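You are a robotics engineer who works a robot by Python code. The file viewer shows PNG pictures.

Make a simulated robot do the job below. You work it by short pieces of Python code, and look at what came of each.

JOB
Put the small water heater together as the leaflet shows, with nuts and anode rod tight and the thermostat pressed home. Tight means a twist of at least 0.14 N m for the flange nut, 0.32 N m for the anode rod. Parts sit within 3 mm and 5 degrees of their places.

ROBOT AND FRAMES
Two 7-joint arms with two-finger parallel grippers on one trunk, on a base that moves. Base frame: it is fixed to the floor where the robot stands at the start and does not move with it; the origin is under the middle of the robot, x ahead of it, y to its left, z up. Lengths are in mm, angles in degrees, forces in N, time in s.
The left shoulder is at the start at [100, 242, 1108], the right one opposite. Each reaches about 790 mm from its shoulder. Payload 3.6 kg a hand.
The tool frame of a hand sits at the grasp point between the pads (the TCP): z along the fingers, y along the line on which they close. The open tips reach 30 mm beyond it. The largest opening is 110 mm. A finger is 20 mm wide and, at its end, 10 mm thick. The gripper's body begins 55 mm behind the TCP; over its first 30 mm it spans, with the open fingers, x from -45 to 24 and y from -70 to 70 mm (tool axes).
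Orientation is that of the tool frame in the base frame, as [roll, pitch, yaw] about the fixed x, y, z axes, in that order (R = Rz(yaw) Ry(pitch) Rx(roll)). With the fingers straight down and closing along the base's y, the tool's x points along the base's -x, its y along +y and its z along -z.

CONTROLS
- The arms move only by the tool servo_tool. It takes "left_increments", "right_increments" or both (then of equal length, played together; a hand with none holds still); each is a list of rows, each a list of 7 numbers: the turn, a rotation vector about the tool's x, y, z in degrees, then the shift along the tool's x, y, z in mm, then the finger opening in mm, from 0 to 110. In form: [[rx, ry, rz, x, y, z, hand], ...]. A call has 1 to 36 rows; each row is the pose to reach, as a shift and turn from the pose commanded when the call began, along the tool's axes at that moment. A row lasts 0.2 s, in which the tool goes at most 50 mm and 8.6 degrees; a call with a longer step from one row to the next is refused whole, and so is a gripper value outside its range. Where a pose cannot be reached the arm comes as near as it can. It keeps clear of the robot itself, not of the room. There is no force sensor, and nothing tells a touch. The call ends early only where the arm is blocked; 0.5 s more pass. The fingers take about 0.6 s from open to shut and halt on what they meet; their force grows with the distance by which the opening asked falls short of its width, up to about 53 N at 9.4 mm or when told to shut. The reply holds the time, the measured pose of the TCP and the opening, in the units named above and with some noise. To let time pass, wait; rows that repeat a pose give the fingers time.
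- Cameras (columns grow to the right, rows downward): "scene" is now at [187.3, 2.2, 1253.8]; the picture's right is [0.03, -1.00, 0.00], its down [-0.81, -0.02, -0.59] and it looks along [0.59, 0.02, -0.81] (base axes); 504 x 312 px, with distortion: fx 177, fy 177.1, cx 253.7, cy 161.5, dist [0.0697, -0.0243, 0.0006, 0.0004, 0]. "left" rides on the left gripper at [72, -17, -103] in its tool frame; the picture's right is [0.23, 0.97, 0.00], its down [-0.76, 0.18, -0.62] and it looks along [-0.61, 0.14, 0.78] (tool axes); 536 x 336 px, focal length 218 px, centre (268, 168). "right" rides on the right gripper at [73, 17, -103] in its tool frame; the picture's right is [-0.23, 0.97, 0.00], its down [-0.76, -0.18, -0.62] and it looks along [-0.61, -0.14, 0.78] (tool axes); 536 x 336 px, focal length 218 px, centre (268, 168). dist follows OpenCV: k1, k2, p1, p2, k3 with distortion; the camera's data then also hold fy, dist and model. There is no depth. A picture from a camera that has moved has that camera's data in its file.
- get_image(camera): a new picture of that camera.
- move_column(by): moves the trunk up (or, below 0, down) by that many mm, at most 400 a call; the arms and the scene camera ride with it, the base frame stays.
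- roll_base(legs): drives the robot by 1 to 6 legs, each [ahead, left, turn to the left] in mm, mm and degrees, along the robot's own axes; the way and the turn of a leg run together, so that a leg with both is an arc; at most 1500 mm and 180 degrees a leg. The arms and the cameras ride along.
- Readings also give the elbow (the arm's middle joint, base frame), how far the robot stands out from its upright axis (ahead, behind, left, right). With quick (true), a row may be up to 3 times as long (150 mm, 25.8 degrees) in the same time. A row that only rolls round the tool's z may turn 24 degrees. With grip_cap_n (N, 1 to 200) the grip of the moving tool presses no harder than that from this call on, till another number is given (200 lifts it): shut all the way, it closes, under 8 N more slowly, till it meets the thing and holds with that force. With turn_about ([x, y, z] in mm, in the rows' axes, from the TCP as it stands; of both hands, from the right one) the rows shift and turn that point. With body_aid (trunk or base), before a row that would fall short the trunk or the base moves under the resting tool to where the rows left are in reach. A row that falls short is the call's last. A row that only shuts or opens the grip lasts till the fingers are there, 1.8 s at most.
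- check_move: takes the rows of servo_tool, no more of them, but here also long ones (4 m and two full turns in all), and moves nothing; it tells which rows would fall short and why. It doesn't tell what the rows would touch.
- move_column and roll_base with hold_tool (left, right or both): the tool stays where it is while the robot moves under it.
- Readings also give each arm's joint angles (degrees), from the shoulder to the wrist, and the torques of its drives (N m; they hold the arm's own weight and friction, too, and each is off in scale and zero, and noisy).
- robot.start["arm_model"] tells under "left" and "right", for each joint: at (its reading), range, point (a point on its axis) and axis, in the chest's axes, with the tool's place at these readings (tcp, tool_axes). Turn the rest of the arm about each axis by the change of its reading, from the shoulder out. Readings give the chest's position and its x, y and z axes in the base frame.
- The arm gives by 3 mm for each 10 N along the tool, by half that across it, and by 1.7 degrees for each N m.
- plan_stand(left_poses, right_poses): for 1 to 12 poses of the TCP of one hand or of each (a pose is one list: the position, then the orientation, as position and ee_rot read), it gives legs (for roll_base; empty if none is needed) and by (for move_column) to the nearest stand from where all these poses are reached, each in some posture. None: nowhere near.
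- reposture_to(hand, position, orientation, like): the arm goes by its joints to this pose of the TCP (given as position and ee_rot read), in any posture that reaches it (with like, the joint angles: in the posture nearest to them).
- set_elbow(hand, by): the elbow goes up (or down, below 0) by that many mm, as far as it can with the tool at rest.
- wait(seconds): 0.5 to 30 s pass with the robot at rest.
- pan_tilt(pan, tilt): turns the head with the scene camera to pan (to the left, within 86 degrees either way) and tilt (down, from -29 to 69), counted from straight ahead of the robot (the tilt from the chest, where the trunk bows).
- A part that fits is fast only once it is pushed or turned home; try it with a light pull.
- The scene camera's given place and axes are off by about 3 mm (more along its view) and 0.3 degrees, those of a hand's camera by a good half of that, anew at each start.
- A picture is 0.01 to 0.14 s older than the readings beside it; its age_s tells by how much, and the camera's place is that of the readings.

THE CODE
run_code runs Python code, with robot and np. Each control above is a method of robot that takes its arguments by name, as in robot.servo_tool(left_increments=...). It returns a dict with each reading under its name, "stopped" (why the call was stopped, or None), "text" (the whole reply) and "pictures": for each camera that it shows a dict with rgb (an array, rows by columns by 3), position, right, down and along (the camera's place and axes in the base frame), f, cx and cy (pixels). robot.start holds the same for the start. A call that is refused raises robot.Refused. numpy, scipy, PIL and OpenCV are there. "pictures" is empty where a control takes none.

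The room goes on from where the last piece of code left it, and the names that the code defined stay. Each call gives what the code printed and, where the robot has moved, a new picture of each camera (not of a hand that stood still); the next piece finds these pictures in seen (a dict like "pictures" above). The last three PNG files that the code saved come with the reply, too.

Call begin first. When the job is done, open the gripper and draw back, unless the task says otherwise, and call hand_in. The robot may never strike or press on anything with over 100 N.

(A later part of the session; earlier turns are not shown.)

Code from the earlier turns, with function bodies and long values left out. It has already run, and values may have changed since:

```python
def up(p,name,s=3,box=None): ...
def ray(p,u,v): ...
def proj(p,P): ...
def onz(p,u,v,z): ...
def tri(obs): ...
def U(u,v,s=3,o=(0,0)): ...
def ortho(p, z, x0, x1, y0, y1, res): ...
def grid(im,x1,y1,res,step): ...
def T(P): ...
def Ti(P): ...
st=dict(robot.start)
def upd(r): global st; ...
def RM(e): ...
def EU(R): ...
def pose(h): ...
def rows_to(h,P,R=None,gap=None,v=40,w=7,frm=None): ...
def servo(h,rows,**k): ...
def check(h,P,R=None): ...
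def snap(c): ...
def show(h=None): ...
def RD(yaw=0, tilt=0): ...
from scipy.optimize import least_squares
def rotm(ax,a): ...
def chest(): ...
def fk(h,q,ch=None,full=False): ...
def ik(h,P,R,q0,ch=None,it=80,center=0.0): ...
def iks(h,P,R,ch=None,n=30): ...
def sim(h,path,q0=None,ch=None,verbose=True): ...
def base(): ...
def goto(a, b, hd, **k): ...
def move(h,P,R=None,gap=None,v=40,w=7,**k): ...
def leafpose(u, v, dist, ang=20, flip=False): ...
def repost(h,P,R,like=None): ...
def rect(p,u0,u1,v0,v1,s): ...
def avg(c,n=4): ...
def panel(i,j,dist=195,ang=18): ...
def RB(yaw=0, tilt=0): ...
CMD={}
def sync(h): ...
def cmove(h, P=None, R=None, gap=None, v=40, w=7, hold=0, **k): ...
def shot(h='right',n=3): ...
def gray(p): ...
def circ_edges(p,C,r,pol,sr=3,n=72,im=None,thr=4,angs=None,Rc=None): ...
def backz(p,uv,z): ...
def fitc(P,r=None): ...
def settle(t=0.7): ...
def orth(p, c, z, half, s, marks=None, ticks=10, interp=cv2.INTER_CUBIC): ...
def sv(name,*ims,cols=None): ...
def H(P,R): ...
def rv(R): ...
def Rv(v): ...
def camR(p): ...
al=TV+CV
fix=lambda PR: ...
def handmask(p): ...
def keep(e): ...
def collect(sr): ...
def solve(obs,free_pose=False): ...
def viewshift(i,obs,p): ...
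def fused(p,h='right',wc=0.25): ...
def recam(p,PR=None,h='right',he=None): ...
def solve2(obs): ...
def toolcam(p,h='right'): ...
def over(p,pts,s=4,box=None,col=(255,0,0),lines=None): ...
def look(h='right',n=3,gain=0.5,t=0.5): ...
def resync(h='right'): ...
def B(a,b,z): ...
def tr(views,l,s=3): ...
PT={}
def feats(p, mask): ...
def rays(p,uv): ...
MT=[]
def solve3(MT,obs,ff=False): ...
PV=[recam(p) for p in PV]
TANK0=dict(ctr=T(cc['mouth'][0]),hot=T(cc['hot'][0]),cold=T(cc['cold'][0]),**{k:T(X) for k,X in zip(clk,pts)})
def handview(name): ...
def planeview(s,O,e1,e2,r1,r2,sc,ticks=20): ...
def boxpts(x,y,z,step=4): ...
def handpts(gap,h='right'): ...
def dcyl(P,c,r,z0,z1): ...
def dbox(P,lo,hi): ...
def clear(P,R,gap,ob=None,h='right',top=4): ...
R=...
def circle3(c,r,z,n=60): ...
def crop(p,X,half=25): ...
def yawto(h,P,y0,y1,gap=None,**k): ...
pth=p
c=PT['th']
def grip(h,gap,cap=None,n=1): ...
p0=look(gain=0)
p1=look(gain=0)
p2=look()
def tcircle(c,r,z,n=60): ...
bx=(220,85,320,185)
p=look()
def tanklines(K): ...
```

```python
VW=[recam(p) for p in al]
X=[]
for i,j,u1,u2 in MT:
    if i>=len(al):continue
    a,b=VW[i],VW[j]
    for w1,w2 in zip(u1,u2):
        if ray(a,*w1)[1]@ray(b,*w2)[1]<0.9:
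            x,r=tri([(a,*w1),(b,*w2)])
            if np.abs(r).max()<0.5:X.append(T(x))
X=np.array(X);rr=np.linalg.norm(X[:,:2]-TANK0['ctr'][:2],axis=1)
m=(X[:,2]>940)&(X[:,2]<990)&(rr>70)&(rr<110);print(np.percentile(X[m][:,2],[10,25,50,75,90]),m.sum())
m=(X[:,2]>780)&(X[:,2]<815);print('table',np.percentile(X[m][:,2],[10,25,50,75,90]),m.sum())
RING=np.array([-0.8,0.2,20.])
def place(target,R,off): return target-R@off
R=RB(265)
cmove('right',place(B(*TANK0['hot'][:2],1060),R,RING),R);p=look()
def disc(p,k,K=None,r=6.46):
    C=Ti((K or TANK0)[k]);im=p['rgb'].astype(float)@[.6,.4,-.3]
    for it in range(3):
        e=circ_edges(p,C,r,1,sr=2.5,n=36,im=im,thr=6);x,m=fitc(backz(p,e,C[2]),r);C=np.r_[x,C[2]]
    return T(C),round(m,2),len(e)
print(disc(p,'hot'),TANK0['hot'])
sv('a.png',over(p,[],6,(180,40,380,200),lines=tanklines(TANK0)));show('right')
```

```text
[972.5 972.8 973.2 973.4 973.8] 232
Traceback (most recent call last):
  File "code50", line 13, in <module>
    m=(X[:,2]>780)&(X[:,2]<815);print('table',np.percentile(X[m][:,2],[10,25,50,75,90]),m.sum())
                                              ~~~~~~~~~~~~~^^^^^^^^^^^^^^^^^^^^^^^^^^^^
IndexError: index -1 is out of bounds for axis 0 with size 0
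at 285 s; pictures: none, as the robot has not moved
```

```python
ZT=973.2
RING=np.array([-0.8,0.2,20.])
def place(target,R,off): return target-R@off
R=RB(265)
cmove('right',place(B(*TANK0['hot'][:2],1062),R,RING),R);p=look()
def disc(p,k,K=None,r=6.46):
    C=Ti((K or TANK0)[k]);im=p['rgb'].astype(float)@[.6,.4,-.3]
    for it in range(3):
        e=circ_edges(p,C,r,1,sr=2.5,n=36,im=im,thr=6);x,m=fitc(backz(p,e,C[2]),r);C=np.r_[x,C[2]]
    return T(C),round(m,2),len(e)
print(disc(p,'hot'),TANK0['hot'])
def wcirc(p,c,r,z): 
    P,R=p['fus'];return P+tcircle(c,r,z)@R.T
sv('a.png',over(p,[],6,(180,40,380,200),lines=tanklines(TANK0)+[wcirc(p,RING,10,20),wcirc(p,RING,16,20),circle3(TANK0['hot'],9,1002.4),circle3(TANK0['hot'],9,973.2)]));show('right')
```

```text
(array([ 550.1,  752. , 1002.4]), np.float64(0.18), 34) [ 549.5  750.8 1002.4]
right [701.6, 610.3, 1081.3] [179.9, 0.1, 72.2] gap 29.9 q [77.1, 12.3, -63.5, 84.8, 124.6, -141.6, -145.5] elb [507.0, 412.5, 1187.2]
base [230.1, 767.4, -13.2] out [550.0, 279.0, 499.0, 355.0] chest [262.0, 761.6, 1268.4] trav [-381.0, 382.0] t 287.4
at 287 s; pictures: scene, right, a.png
```

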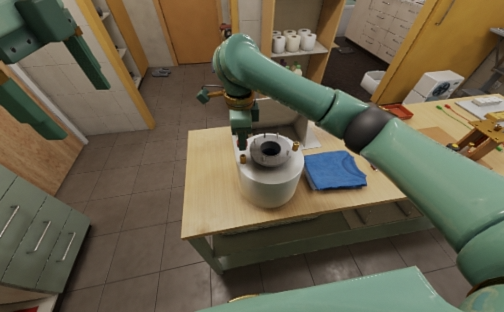

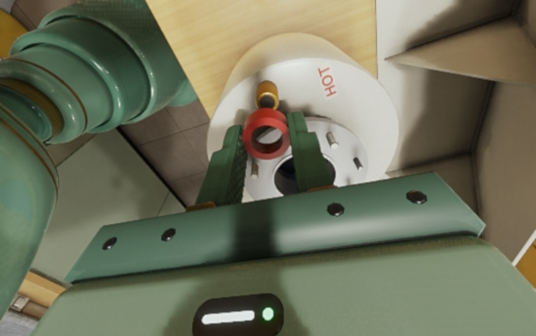

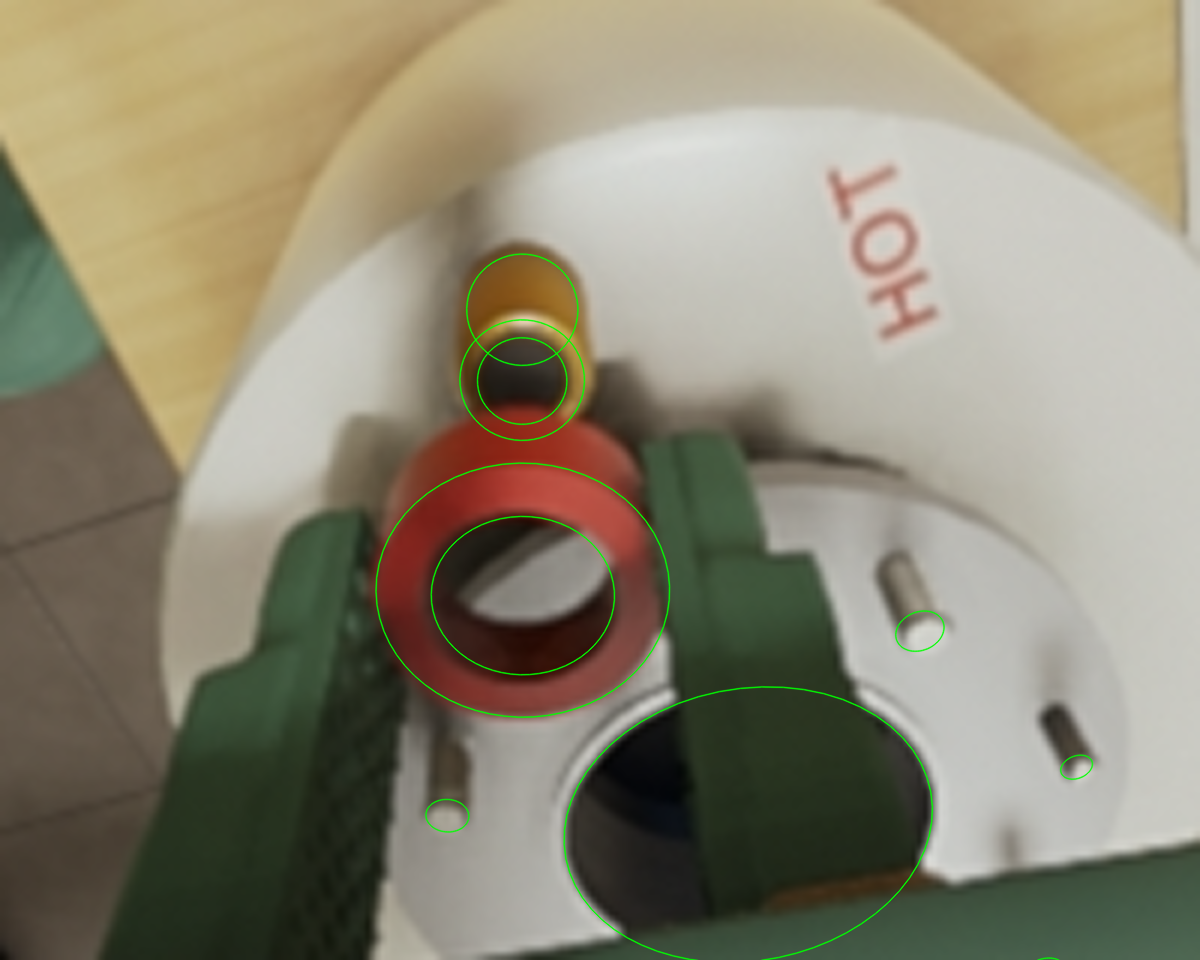

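```python
def taus(h='right',n=1):
    t=[st[h+'_joint torques']]
    for i in range(n-1): settle(0.5);t.append(st[h+'_joint torques'])
    return np.mean(t,0)
def wrench(h,dt):
    p,r,pts,axs=fk(h,st[h+'_joint angles'],None,True)
    J=np.r_[np.cross(axs,(p-pts)/1000).T,axs.T]
    W=1/np.array([.2,.2,.2,.15,.04,.04,.03]);A=np.r_[-J.T*W[:,None],np.diag([.01,.01,.01,1/.3,1/.3,1/.5])]
    w=np.linalg.lstsq(A,np.r_[dt*W,np.zeros(6)],rcond=None)[0]
    return np.r_[T(w[:3]),T(w[3:])]
def lag(h='right'): return T(pose(h)[0]-CMD[h][0])
def down(zs,h='right',fmax=12,lagmax=3.5,v=2,t0=None):
    t0=taus(h,2) if t0 is None else t0
    for z in zs:
        P=CMD[h][0].copy();P[2]=z;cmove(h,P,v=v)
        w=wrench(h,taus(h)-t0);l=lag(h);print('z',round(z,1),'lag',l,'F',w[:3],'Tz',round(w[5],2),'gap',st[h+'_finger_gap'])
        if w[2]>fmax or l[2]>lagmax: print('contact');return False
    return True
R=RB(265);tg=[549.9,751.6]
cmove('right',place(B(*tg,1022),R,RING),R,v=15);p=look()
cmove('right',place(B(*tg,1018),R,RING),R,v=2)
ok=down([1036,1034,1032,1030,1028,1026]);p=look(gain=0)
sv('a.png',over(p,[],6,(180,40,380,200),lines=[wcirc(p,RING,10,20),circle3(tg,9,1002.4)]))
```

```text
z 1036 lag [-1.5 -0.5  0.2] F [0.3 2.1 0.8] Tz -0.06 gap 29.9
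z 1034 lag [-2.3 -0.1 -1.2] F [ 1.3  0.8 -1.8] Tz 0.0 gap 29.9
z 1032 lag [-1.3  0.4  0.5] F [ 1.  -0.1  1. ] Tz -0.01 gap 29.9
z 1030 lag [-0.5  0.2  0.8] F [-1.  -1.5  1. ] Tz -0.08 gap 29.9
z 1028 lag [-2.1 -1.2  0.9] F [ 0.7 -1.1  0. ] Tz -0.02 gap 29.9
z 1026 lag [-0.5 -0.4 -0.2] F [-1.6 -3.6  0.7] Tz -0.04 gap 29.9
at 297 s; pictures: scene, right, a.png
```

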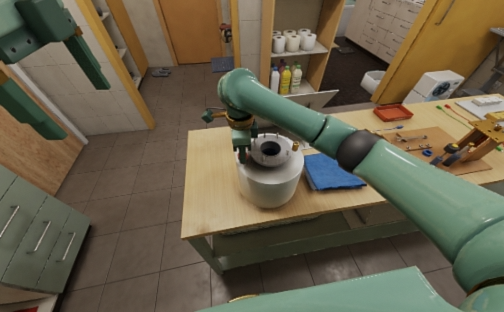

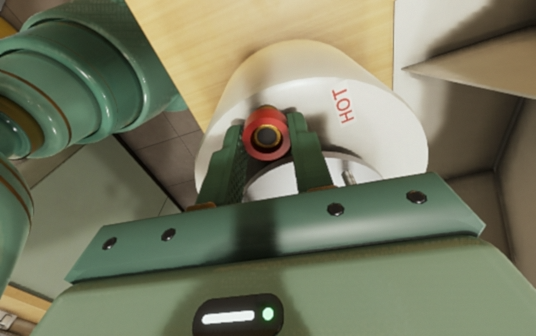

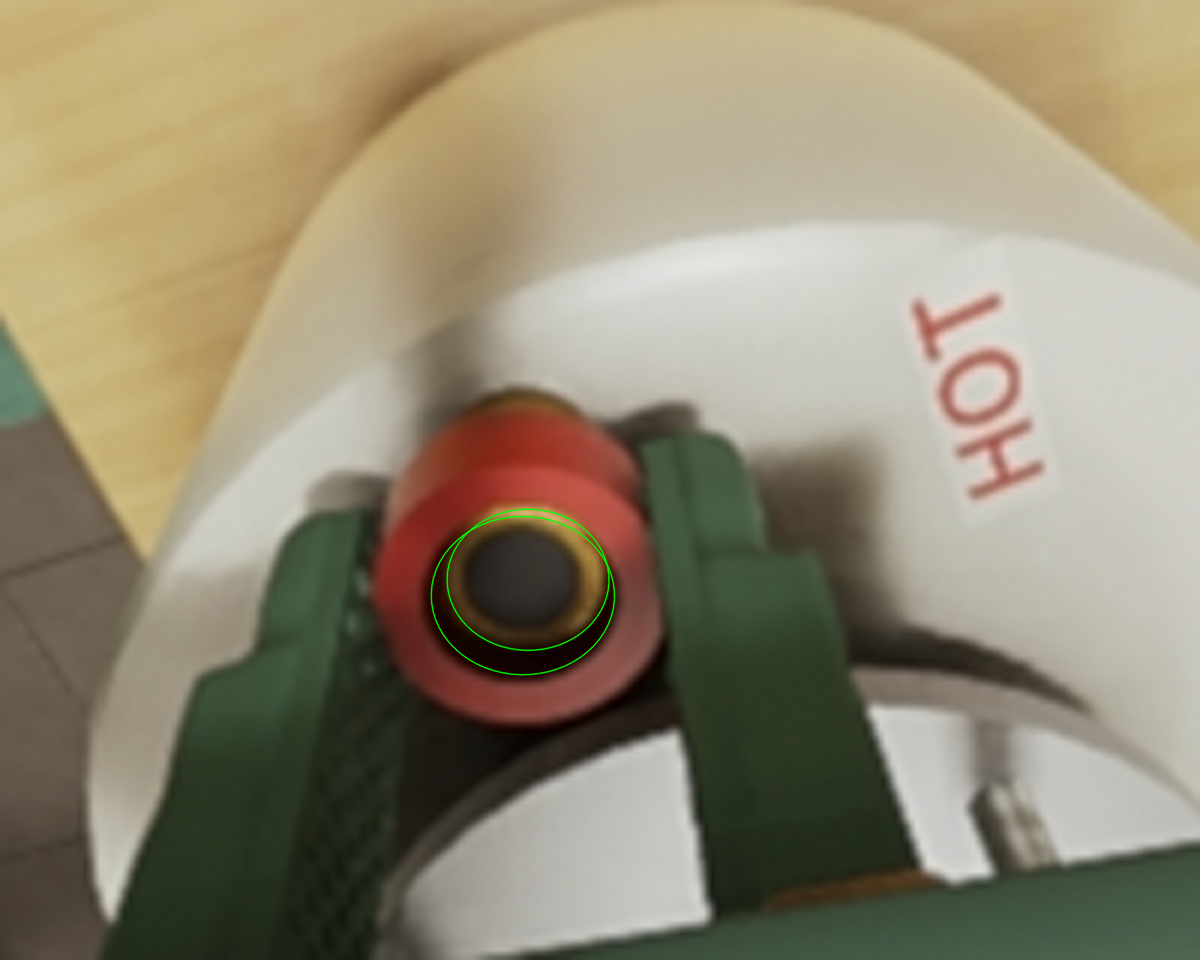

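```python
t0=taus('right',3)
ok=down([1020,1014,1009,1007,1005.5,1004,1002.5,1001],t0=t0,fmax=10);p=look(gain=0);show('right')
sv('a.png',over(p,[],6,(180,40,380,200),lines=[wcirc(p,RING,10,20),circle3(tg,9,1002.4),circle3(tg,16,985.2)]))
```

```text
z 1020 lag [-0.4 -0.1  0.7] F [ 0.4 -0.3  2.2] Tz -0.0 gap 29.9
z 1014 lag [-1.2  0.1  0.2] F [1.7 0.5 1.3] Tz 0.01 gap 29.9
z 1009 lag [-0.5 -0.9  0.4] F [ 2.1 -0.7  2.2] Tz 0.03 gap 29.9
z 1007 lag [-0.9 -0.9  0. ] F [ 1.3 -1.6 -0.5] Tz 0.06 gap 29.9
z 1005.5 lag [-2.  -0.3  0.5] F [ 2.1 -1.1  0.6] Tz 0.03 gap 29.9
z 1004 lag [-1.1  0.2  0.1] F [ 2.5 -1.8  2.6] Tz 0.04 gap 29.9
z 1002.5 lag [-1.1  0.2  1.6] F [ 1.8 -1.9  4.9] Tz 0.02 gap 29.9
z 1001 lag [-1.1  0.   3. ] F [ 2.9 -2.1  9.4] Tz 0.01 gap 29.9
right [701.8, 612.3, 1004.0] [179.7, 0.0, 72.0] gap 29.9 q [64.6, 10.0, -59.1, 82.7, 107.4, -137.3, -154.5] elb [488.1, 430.5, 1123.0]
base [230.1, 767.4, -13.2] out [551.0, 279.0, 498.0, 345.0] chest [262.1, 761.3, 1268.1] trav [-381.0, 382.0] t 305.1
at 305 s; pictures: scene, right, a.png
```

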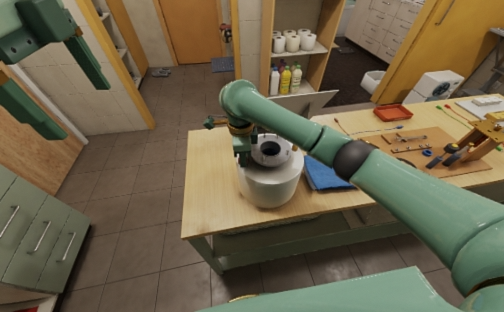

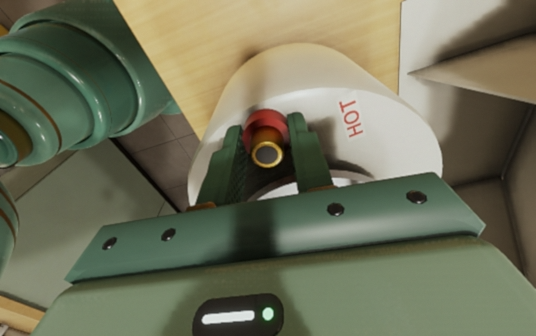

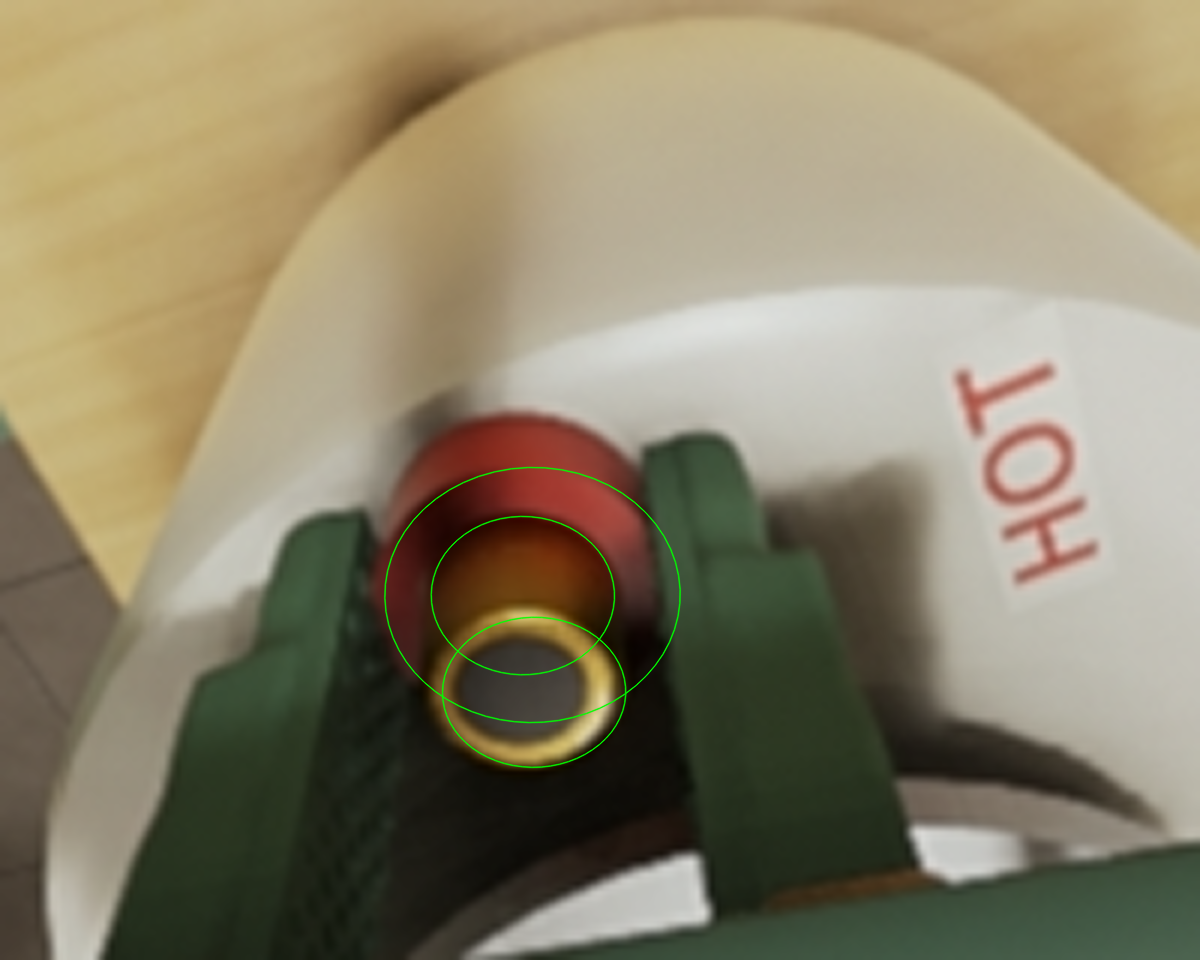

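```python
def setz(z,h='right',**k):
    P=CMD[h][0].copy();P[2]=z;return cmove(h,P,**k)
setz(1003.5);grip('right',42);setz(1040,v=10);setz(1090,v=25);p=look()
sv('a.png',over(p,[],6,(180,40,380,200),lines=[circle3(tg,16,985.2)]))
print(disc(p,'hot'))
yawto('right',B(520,620,1140),265,180,gap=48)
goto(50,130,0);resync()
print(clear(B(583.8,-76.3,842),RB(180),46))
cmove('right',B(583.8,-76.3,1140),RB(180));cmove('right',B(583.8,-76.3,1000));look();cmove('right',B(583.8,-76.3,885),v=20);p=look();show('right')
c=np.array([583.8,-76.3])
sv('b.png',over(p,[],3,lines=[circle3(c,16,822),circle3(c,10.4,822)]))
```

```text
(array([ 549.6,  751.6, 1002.4]), np.float64(0.27), 36)
base bench [ 49.  135.8] -0.6999999999999993
[(15.0, 'box', 'an'), (16.8, 'box', 'th'), (18.2, 'fing', 'strip'), (22.7, 'body', 'th')]
right [553.5, -204.3, 886.1] [179.8, -0.1, -13.0] gap 48.0 q [64.4, 28.1, -73.5, 69.8, 94.5, -98.6, -110.7] elb [284.4, -304.2, 1127.1]
base [77.9, 121.8, -13.5] out [640.0, 280.0, 499.0, 439.0] chest [106.8, 114.0, 1268.4] trav [-382.0, 381.0] t 322.9
at 323 s; pictures: scene, right, left, a.png, b.png
```

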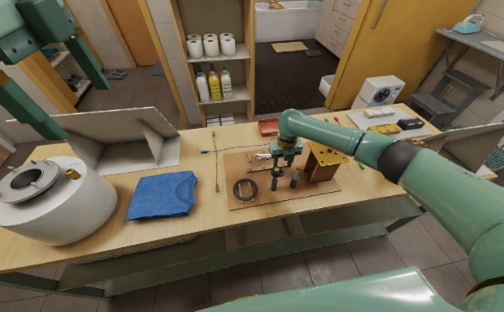

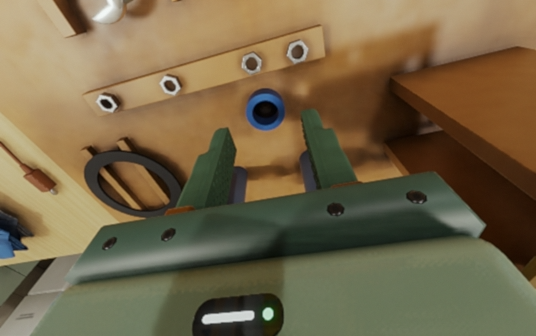

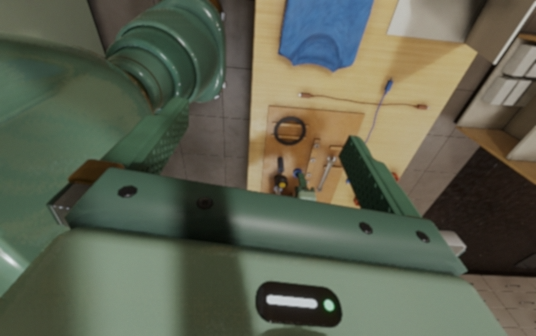

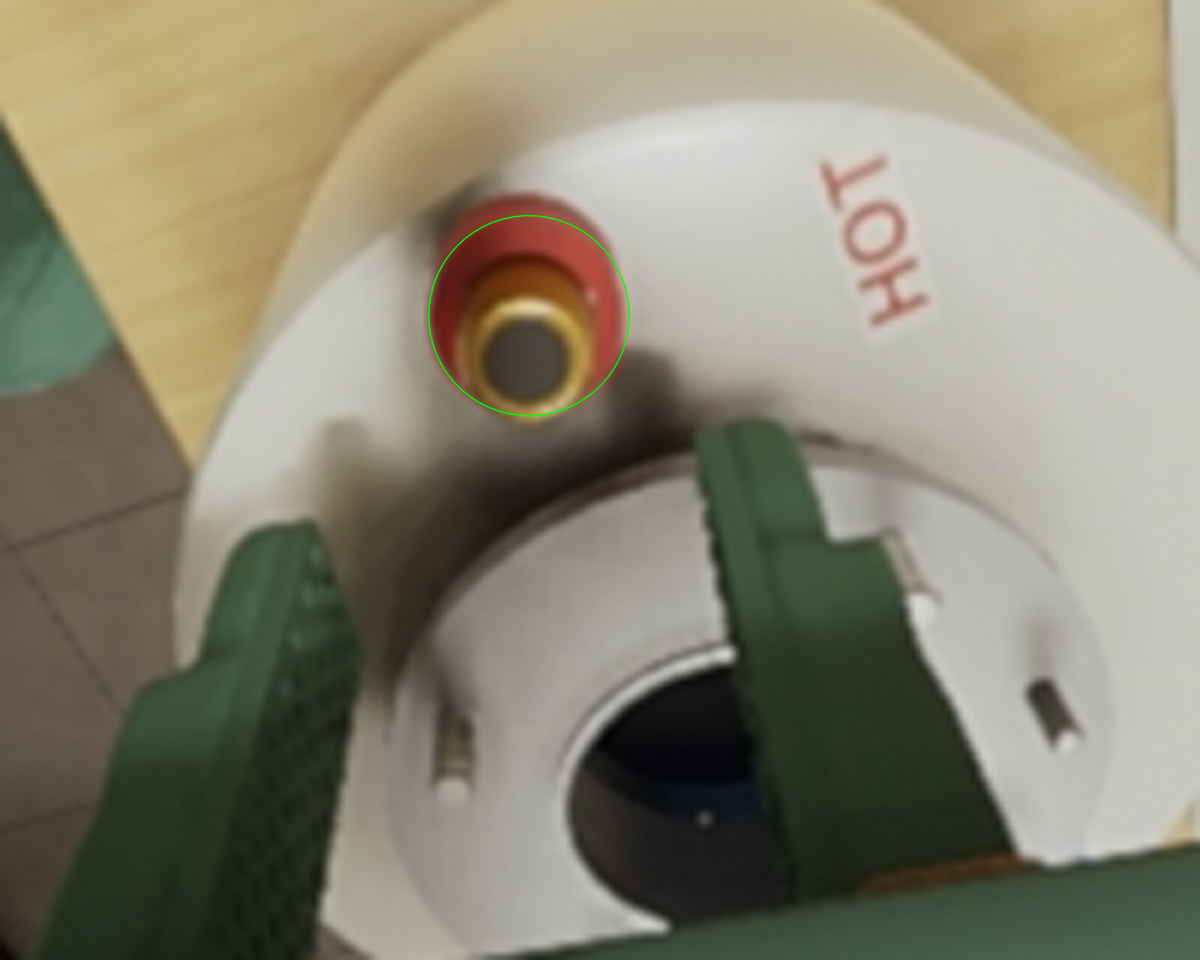

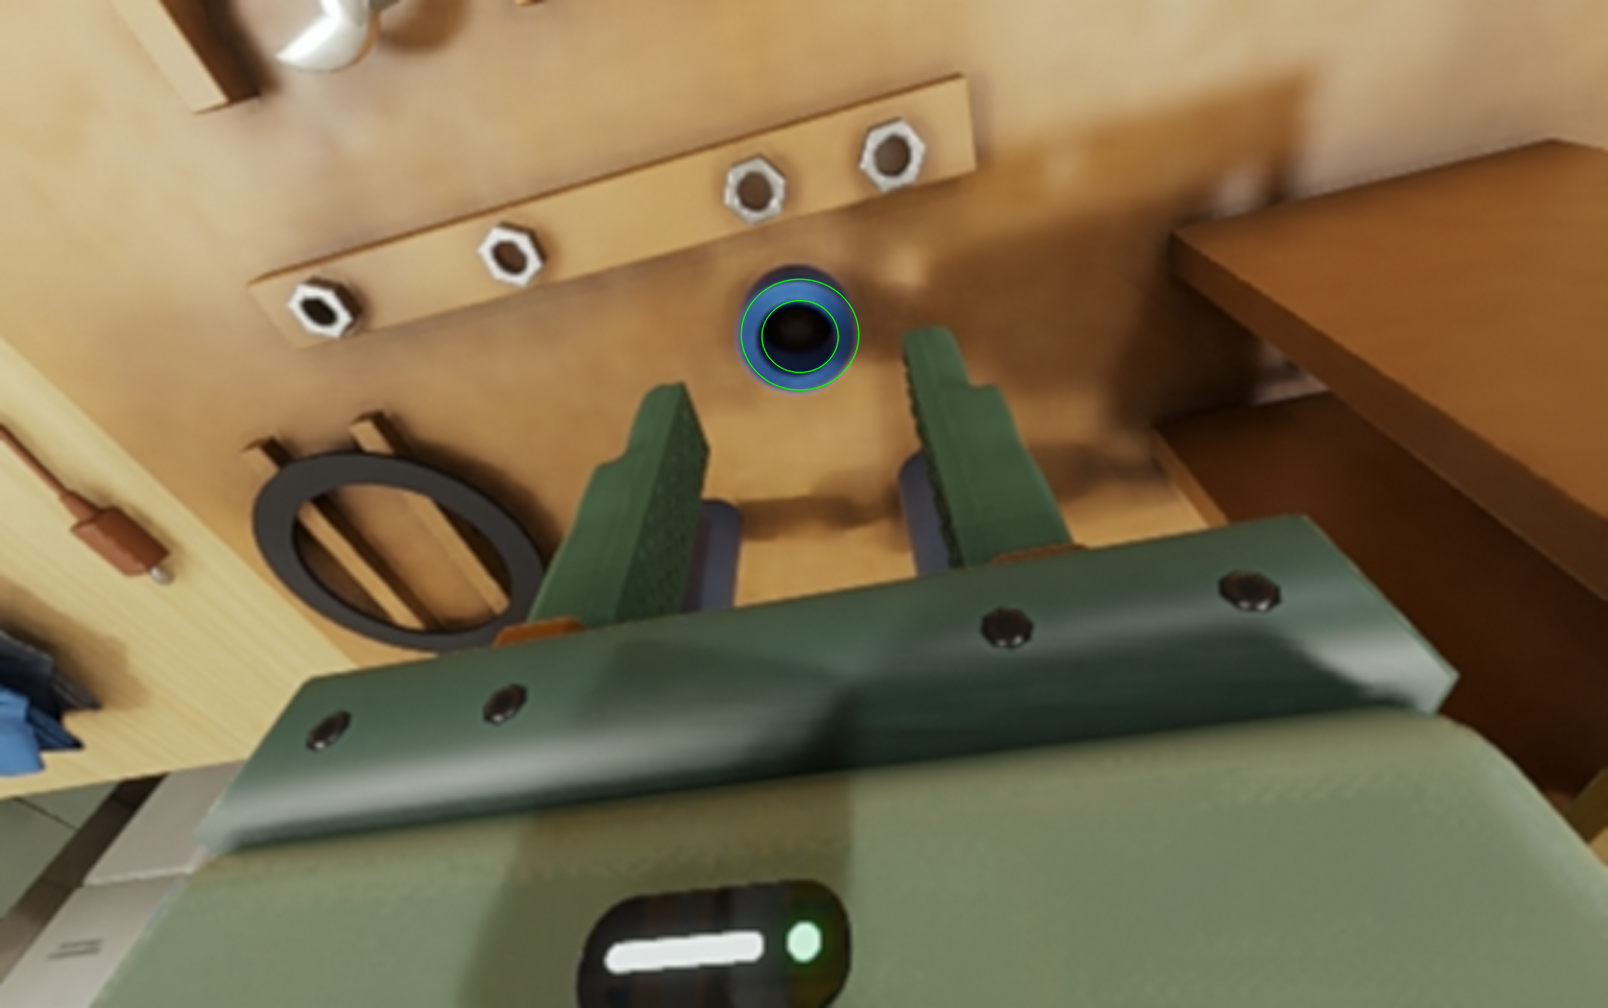

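```python
pnut=p
cmove('right',B(583.6,-75.9,842),v=10);p0=look(gain=0)
grip('right',0,20);settle(0.5);print(st['right_finger_gap'])
setz(870,v=8);setz(1000,v=25);p2=look()
bx=(220,85,320,185)
sv('a.png',*[over(toolcam(p),[],6,bx,lines=[tcircle((0,0),16,20),tcircle((0,0),10.4,20)]) for p in(p0,p2)])
if 27<st['right_finger_gap']<33:
    cmove('right',B(520,-40,1140))
    goto(50,720,0);resync()
    R=RB(97);cmove('right',B(*TANK0['cold'][:2],1095),R);p=look()
    print(disc(p,'cold'),TANK0['cold'])
    sv('b.png',over(p,[],6,(180,40,380,200),lines=tanklines(TANK0)));show('right')
```

```text
30.2
base bench [ 45.8 719. ] -0.09999999999999964
(array([ 574.2,  567.2, 1002.2]), np.float64(0.09), 36) [ 574.1  567.7 1002.2]
right [684.8, 428.0, 1095.4] [-179.9, -0.2, -95.6] gap 30.2 q [100.4, 29.1, -94.8, 85.0, 129.0, -107.2, -7.5] elb [451.2, 254.1, 1291.7]
base [204.0, 691.0, -12.9] out [582.0, 280.0, 499.0, 436.0] chest [238.1, 681.1, 1269.3] trav [-382.0, 381.0] t 341.7
at 342 s; pictures: scene, right, left, a.png, b.png
```

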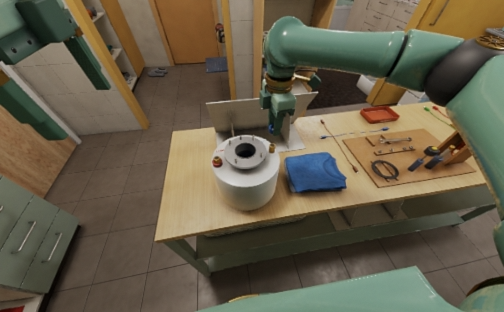

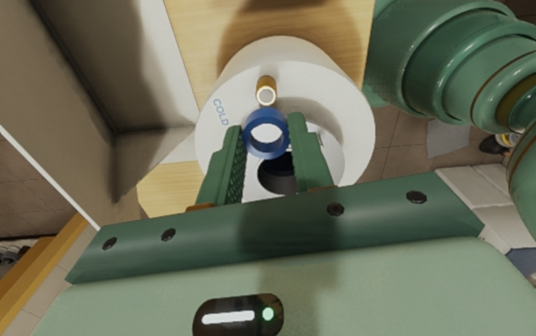

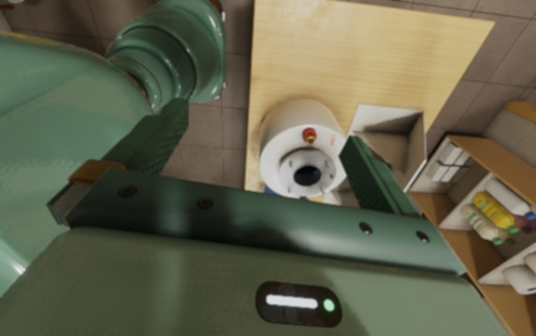

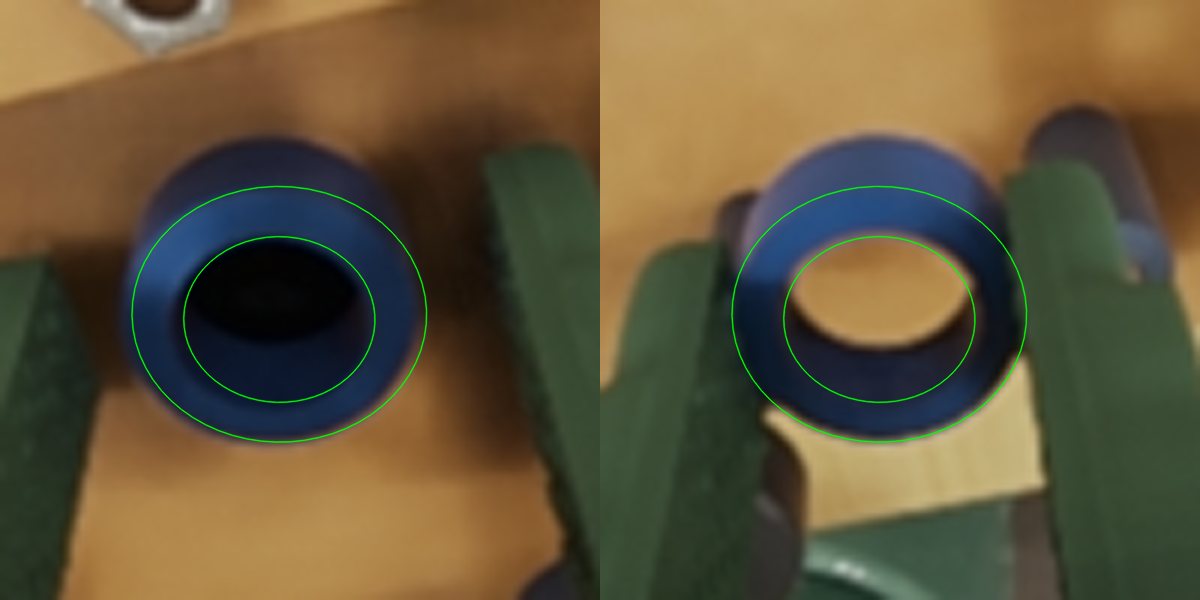

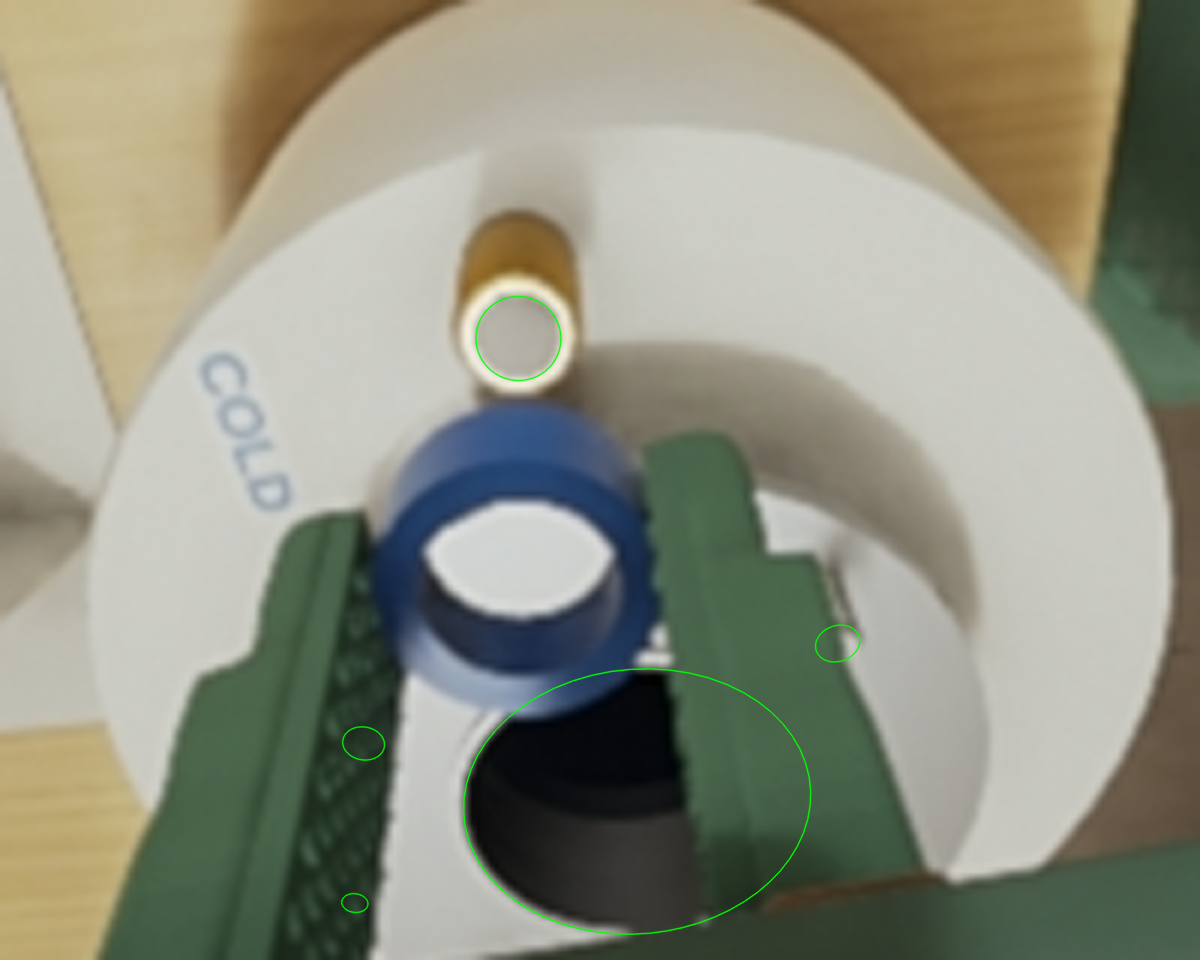

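```python
RING=np.array([0.,0.1,20.]);tg=[574.15,567.3]
cmove('right',place(B(*tg,1022),R,RING),R,v=15);p=look()
cmove('right',place(B(*tg,1018),R,RING),R,v=2)
t0=taus('right',3)
ok=down([1035,1033,1031,1028,1020,1012,1008,1005.5,1004,1002.5,1001],t0=t0,fmax=9);p=look(gain=0);show('right')
sv('a.png',over(p,[],6,(180,40,380,200),lines=[wcirc(p,RING,10.4,20),circle3(tg,9,1002.4)]))
```

```text
z 1035 lag [-0.3 -0.9  0.3] F [-0.1 -0.7  1. ] Tz -0.01 gap 30.2
z 1033 lag [ 0.1  0.3 -1. ] F [2.7 1.5 1.2] Tz 0.03 gap 30.2
z 1031 lag [-1.1  0.7  0.1] F [ 0.7 -1.   1.2] Tz 0.01 gap 30.2
z 1028 lag [-0.8  0.3 -0.1] F [-1.2 -0.3 -0.8] Tz -0.01 gap 30.2
z 1020 lag [-0.8 -0.3  0.2] F [ 0.  -0.3 -1. ] Tz -0.04 gap 30.2
z 1012 lag [-0.9  0.7 -0.1] F [-0.3 -0.5  1.8] Tz -0.04 gap 30.2
z 1008 lag [-0.6  0.5 -0.5] F [ 3.   1.1 -1. ] Tz 0.04 gap 30.2
z 1005.5 lag [-0.9  0.8 -0.2] F [-0.4 -0.4 -0.7] Tz 0.01 gap 30.2
z 1004 lag [-1.2  0.7  1.2] F [4.2 0.5 3.1] Tz 0.03 gap 30.2
z 1002.5 lag [-1.2  0.7  2.6] F [3.  0.1 5.6] Tz 0.05 gap 30.1
OFF right 4.4 0.4 
z 1001 lag [-1.3  0.6  4.1] F [ 3.6 -0.3  8. ] Tz 0.04 gap 30.1
contact
right [684.6, 426.9, 1005.1] [-179.9, 0.3, -96.0] gap 30.1 q [89.2, 28.8, -94.7, 83.4, 115.9, -98.1, -11.8] elb [453.4, 257.3, 1235.6]
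base [204.0, 691.0, -12.9] out [582.0, 280.0, 499.0, 434.0] chest [237.7, 681.2, 1269.3] trav [-382.0, 381.0] t 356.6
at 357 s; pictures: scene, right, a.png
```

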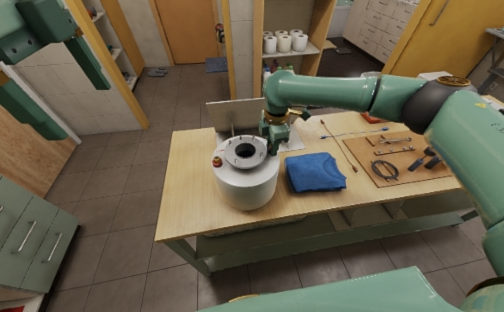

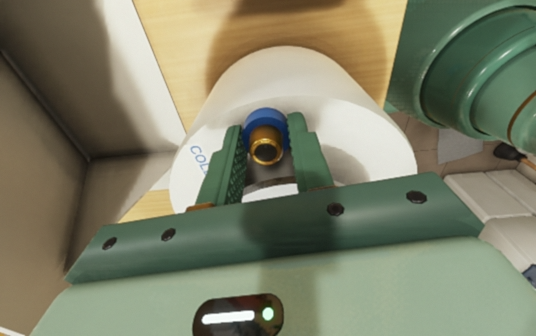

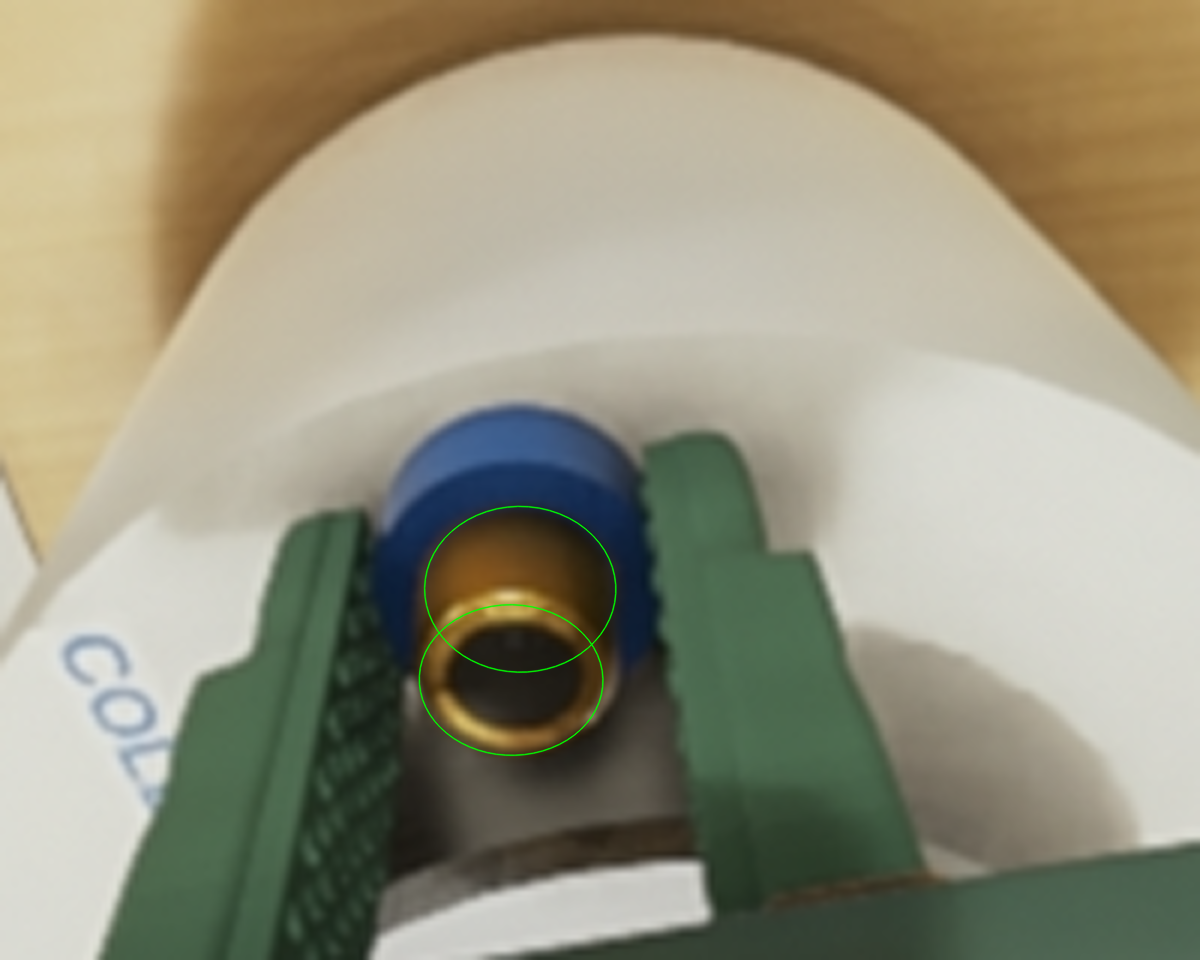

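```python
setz(1004.5);grip('right',42);setz(1040,v=10);setz(1090,v=25)
R=RB(97,25);cmove('right',B(561.6,659.2,1007)-R[:,2]*75,R,gap=110);p=look();plip=p
K=TANK0['ctr']
sv('a.png',over(p,[],7,(170,30,370,160),lines=[circle3(K,33.1,1007.7),(circle3(K,36,1007.7),(255,0,0)),(circle3(K,36,1005.2),(0,255,255)),(circle3(K,68,1005.2),(0,255,255))]))
def fit3(views,C,r,pol,sr=3,fixr=False,fixz=False,thr=6,ims=None,masks=None,n=72,its=3):
    C=Ti(C)
    for it in range(its):
        es=[]
        for i,p in enumerate(views):
            e=circ_edges(p,C,r,pol,sr=sr if it==0 else min(sr,2),n=n,thr=thr,im=None if ims is None else ims[i])
            if len(e) and masks is not False:e=keep(e)
            es.append(e)
        def res(x):
            z=C[2] if fixz else x[2];rr=r if fixr else x[3]
            return np.concatenate([np.linalg.norm(backz(p,e,z)[:,:2]-x[:2],axis=1)-rr for p,e in zip(views,es) if len(e)])
        s=least_squares(res,np.r_[C,r],loss='soft_l1',f_scale=0.3);x=s.x
        C=np.r_[x[:2],C[2] if fixz else x[2]];r=r if fixr else x[3]
    return T(C),round(r,2),round(np.median(abs(s.fun)),2),[len(e) for e in es]
gv=[PV[1],PV[2],PV[4],PV[5],pth]
print(fit3(gv,[535,79,820],48,1,sr=5));print(fit3(gv,[535,79,820],37,-1,sr=5))
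c=[535,79]
sv('b.png',over(PV[5],[],9,(145,65,285,180),lines=[circle3(c,48,820),circle3(c,37,820)]))
```

```text
(array([531.6,  81.5, 817.9]), np.float64(49.04), np.float64(0.29), [40, 69, 26, 60, 12])
(array([531.9,  81.5, 818.1]), np.float64(35.95), np.float64(0.47), [28, 55, 25, 34, 23])
at 361 s; pictures: scene, right, a.png, b.png
```

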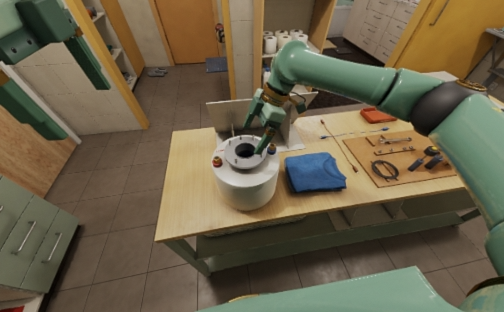

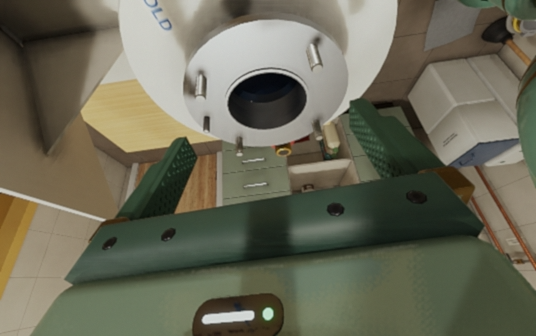

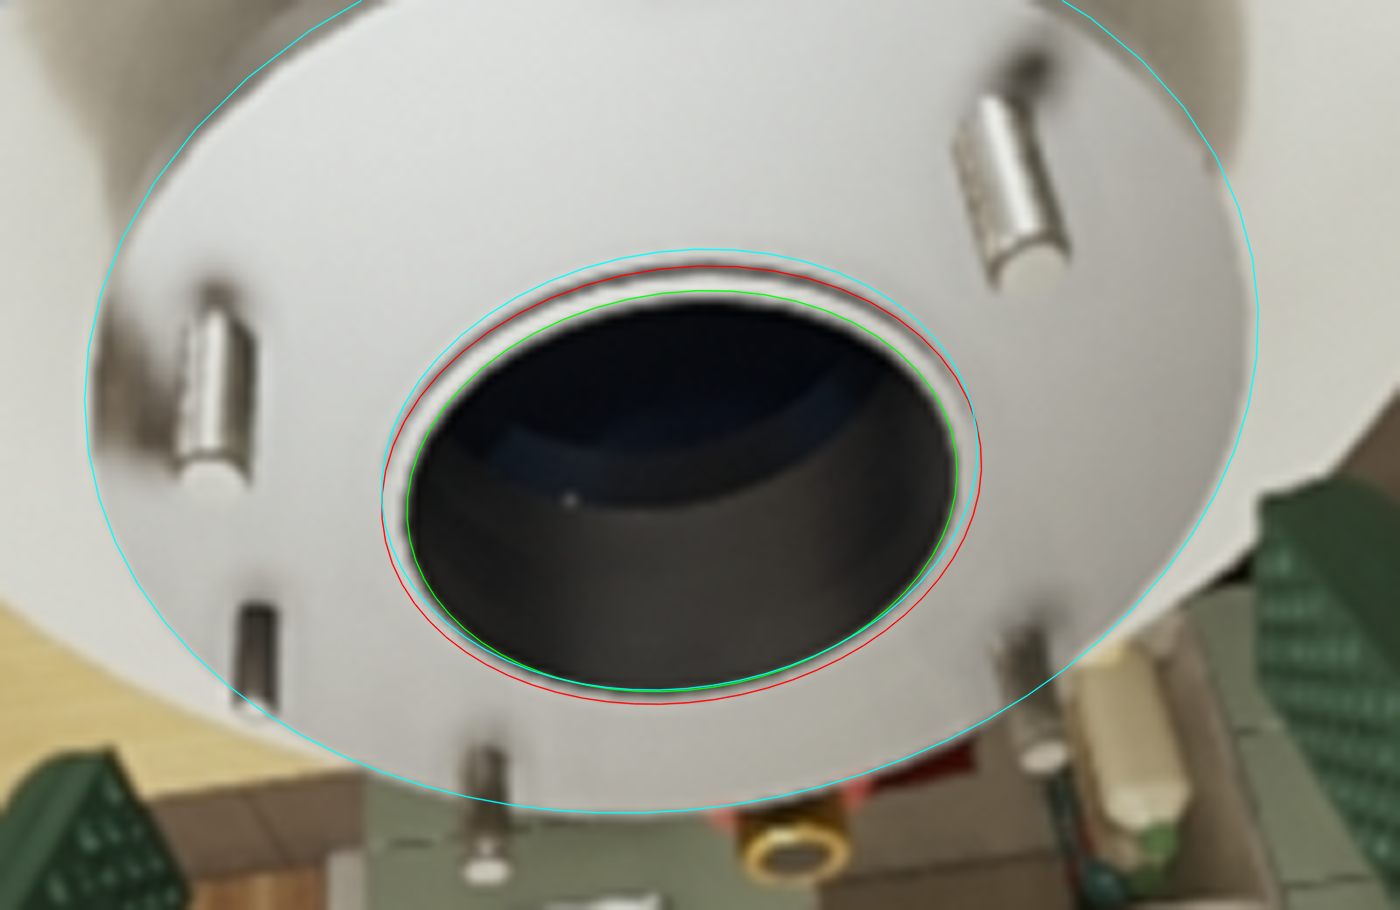

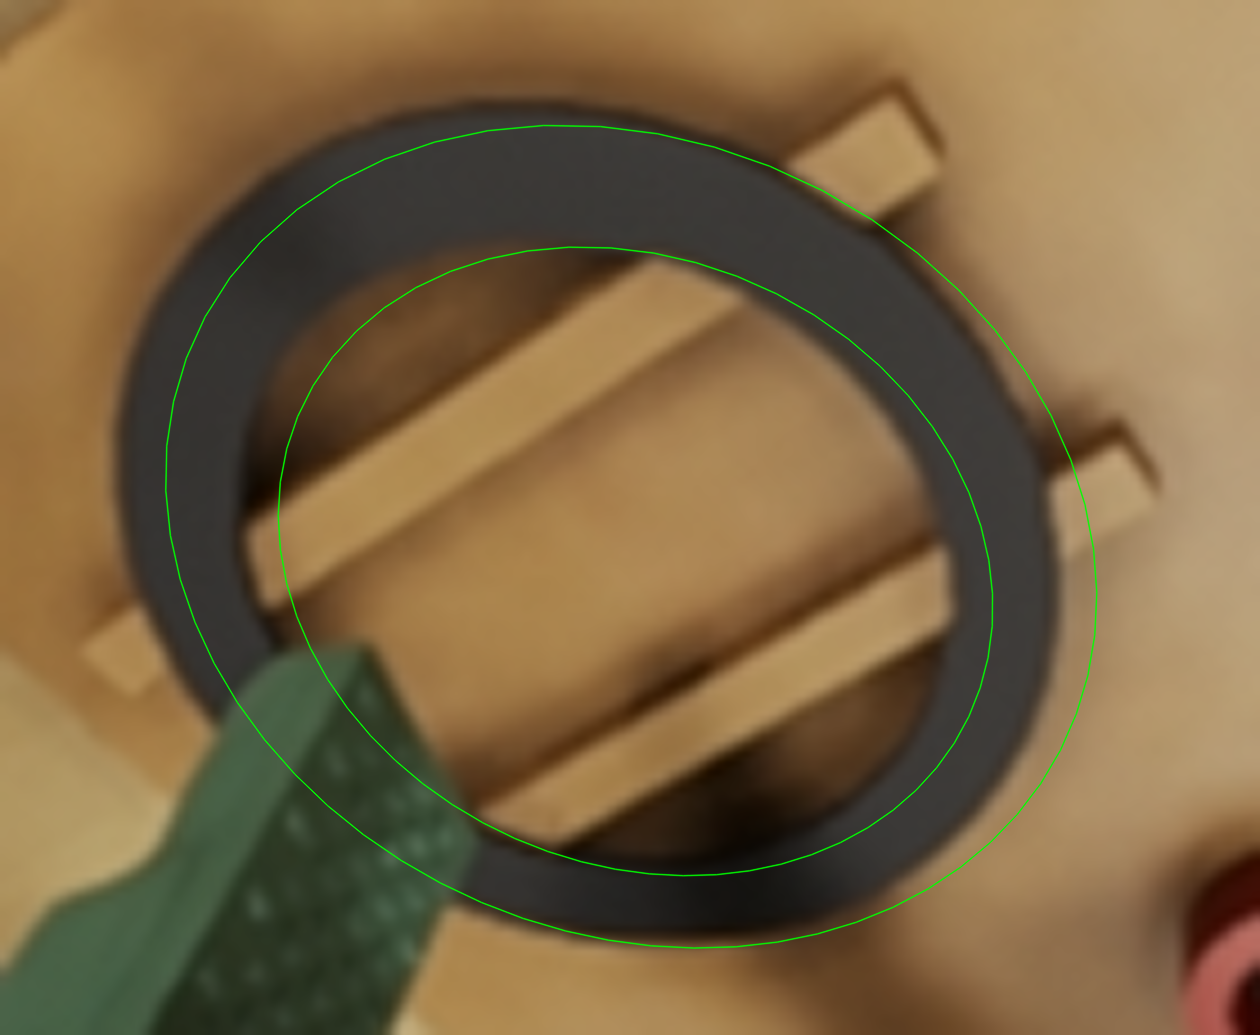

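```python
cmove('right',B(520,560,1140),RB(97))
goto(50,260,0);resync()
GK=np.array([531.7,81.5])
for y in(0,180):print(clear(B(*GK,845),RB(y),110))
cmove('right',B(*GK,1000),RB(180));look();cmove('right',B(*GK,880),v=20);g1=look()
setz(1000);yawto('right',None,180,0);look();cmove('right',B(*GK,880),v=20);g2=look()
print(fit3([g1,g2],[*GK,818],49,1));print(fit3([g1,g2],[*GK,818],36,-1))
L=[circle3(GK,48.5,819.5),circle3(GK,36.5,819.5),(circle3(GK,48.5,816.5),(0,255,255)),(circle3(GK,36.5,816.5),(0,255,255))]
sv('a.png',over(g1,[],8,(190,40,350,170),lines=L));sv('b.png',over(g2,[],8,(190,40,350,170),lines=L))
```

```text
base bench [ 56.5 252.4] 0.10000000000000142
[(21.1, 'fing', 'th'), (29.1, 'fing', 'thh'), (35.1, 'body', 'th'), (43.1, 'body', 'thh')]
[(21.1, 'fing', 'th'), (29.1, 'fing', 'thh'), (35.1, 'body', 'th'), (43.1, 'body', 'thh')]
(array([531. ,  81.5, 819.5]), np.float64(48.56), np.float64(0.2), [70, 68])
(array([530.9,  81.8, 817.7]), np.float64(36.2), np.float64(0.2), [33, 50])
at 382 s; pictures: scene, right, left, a.png, b.png
```

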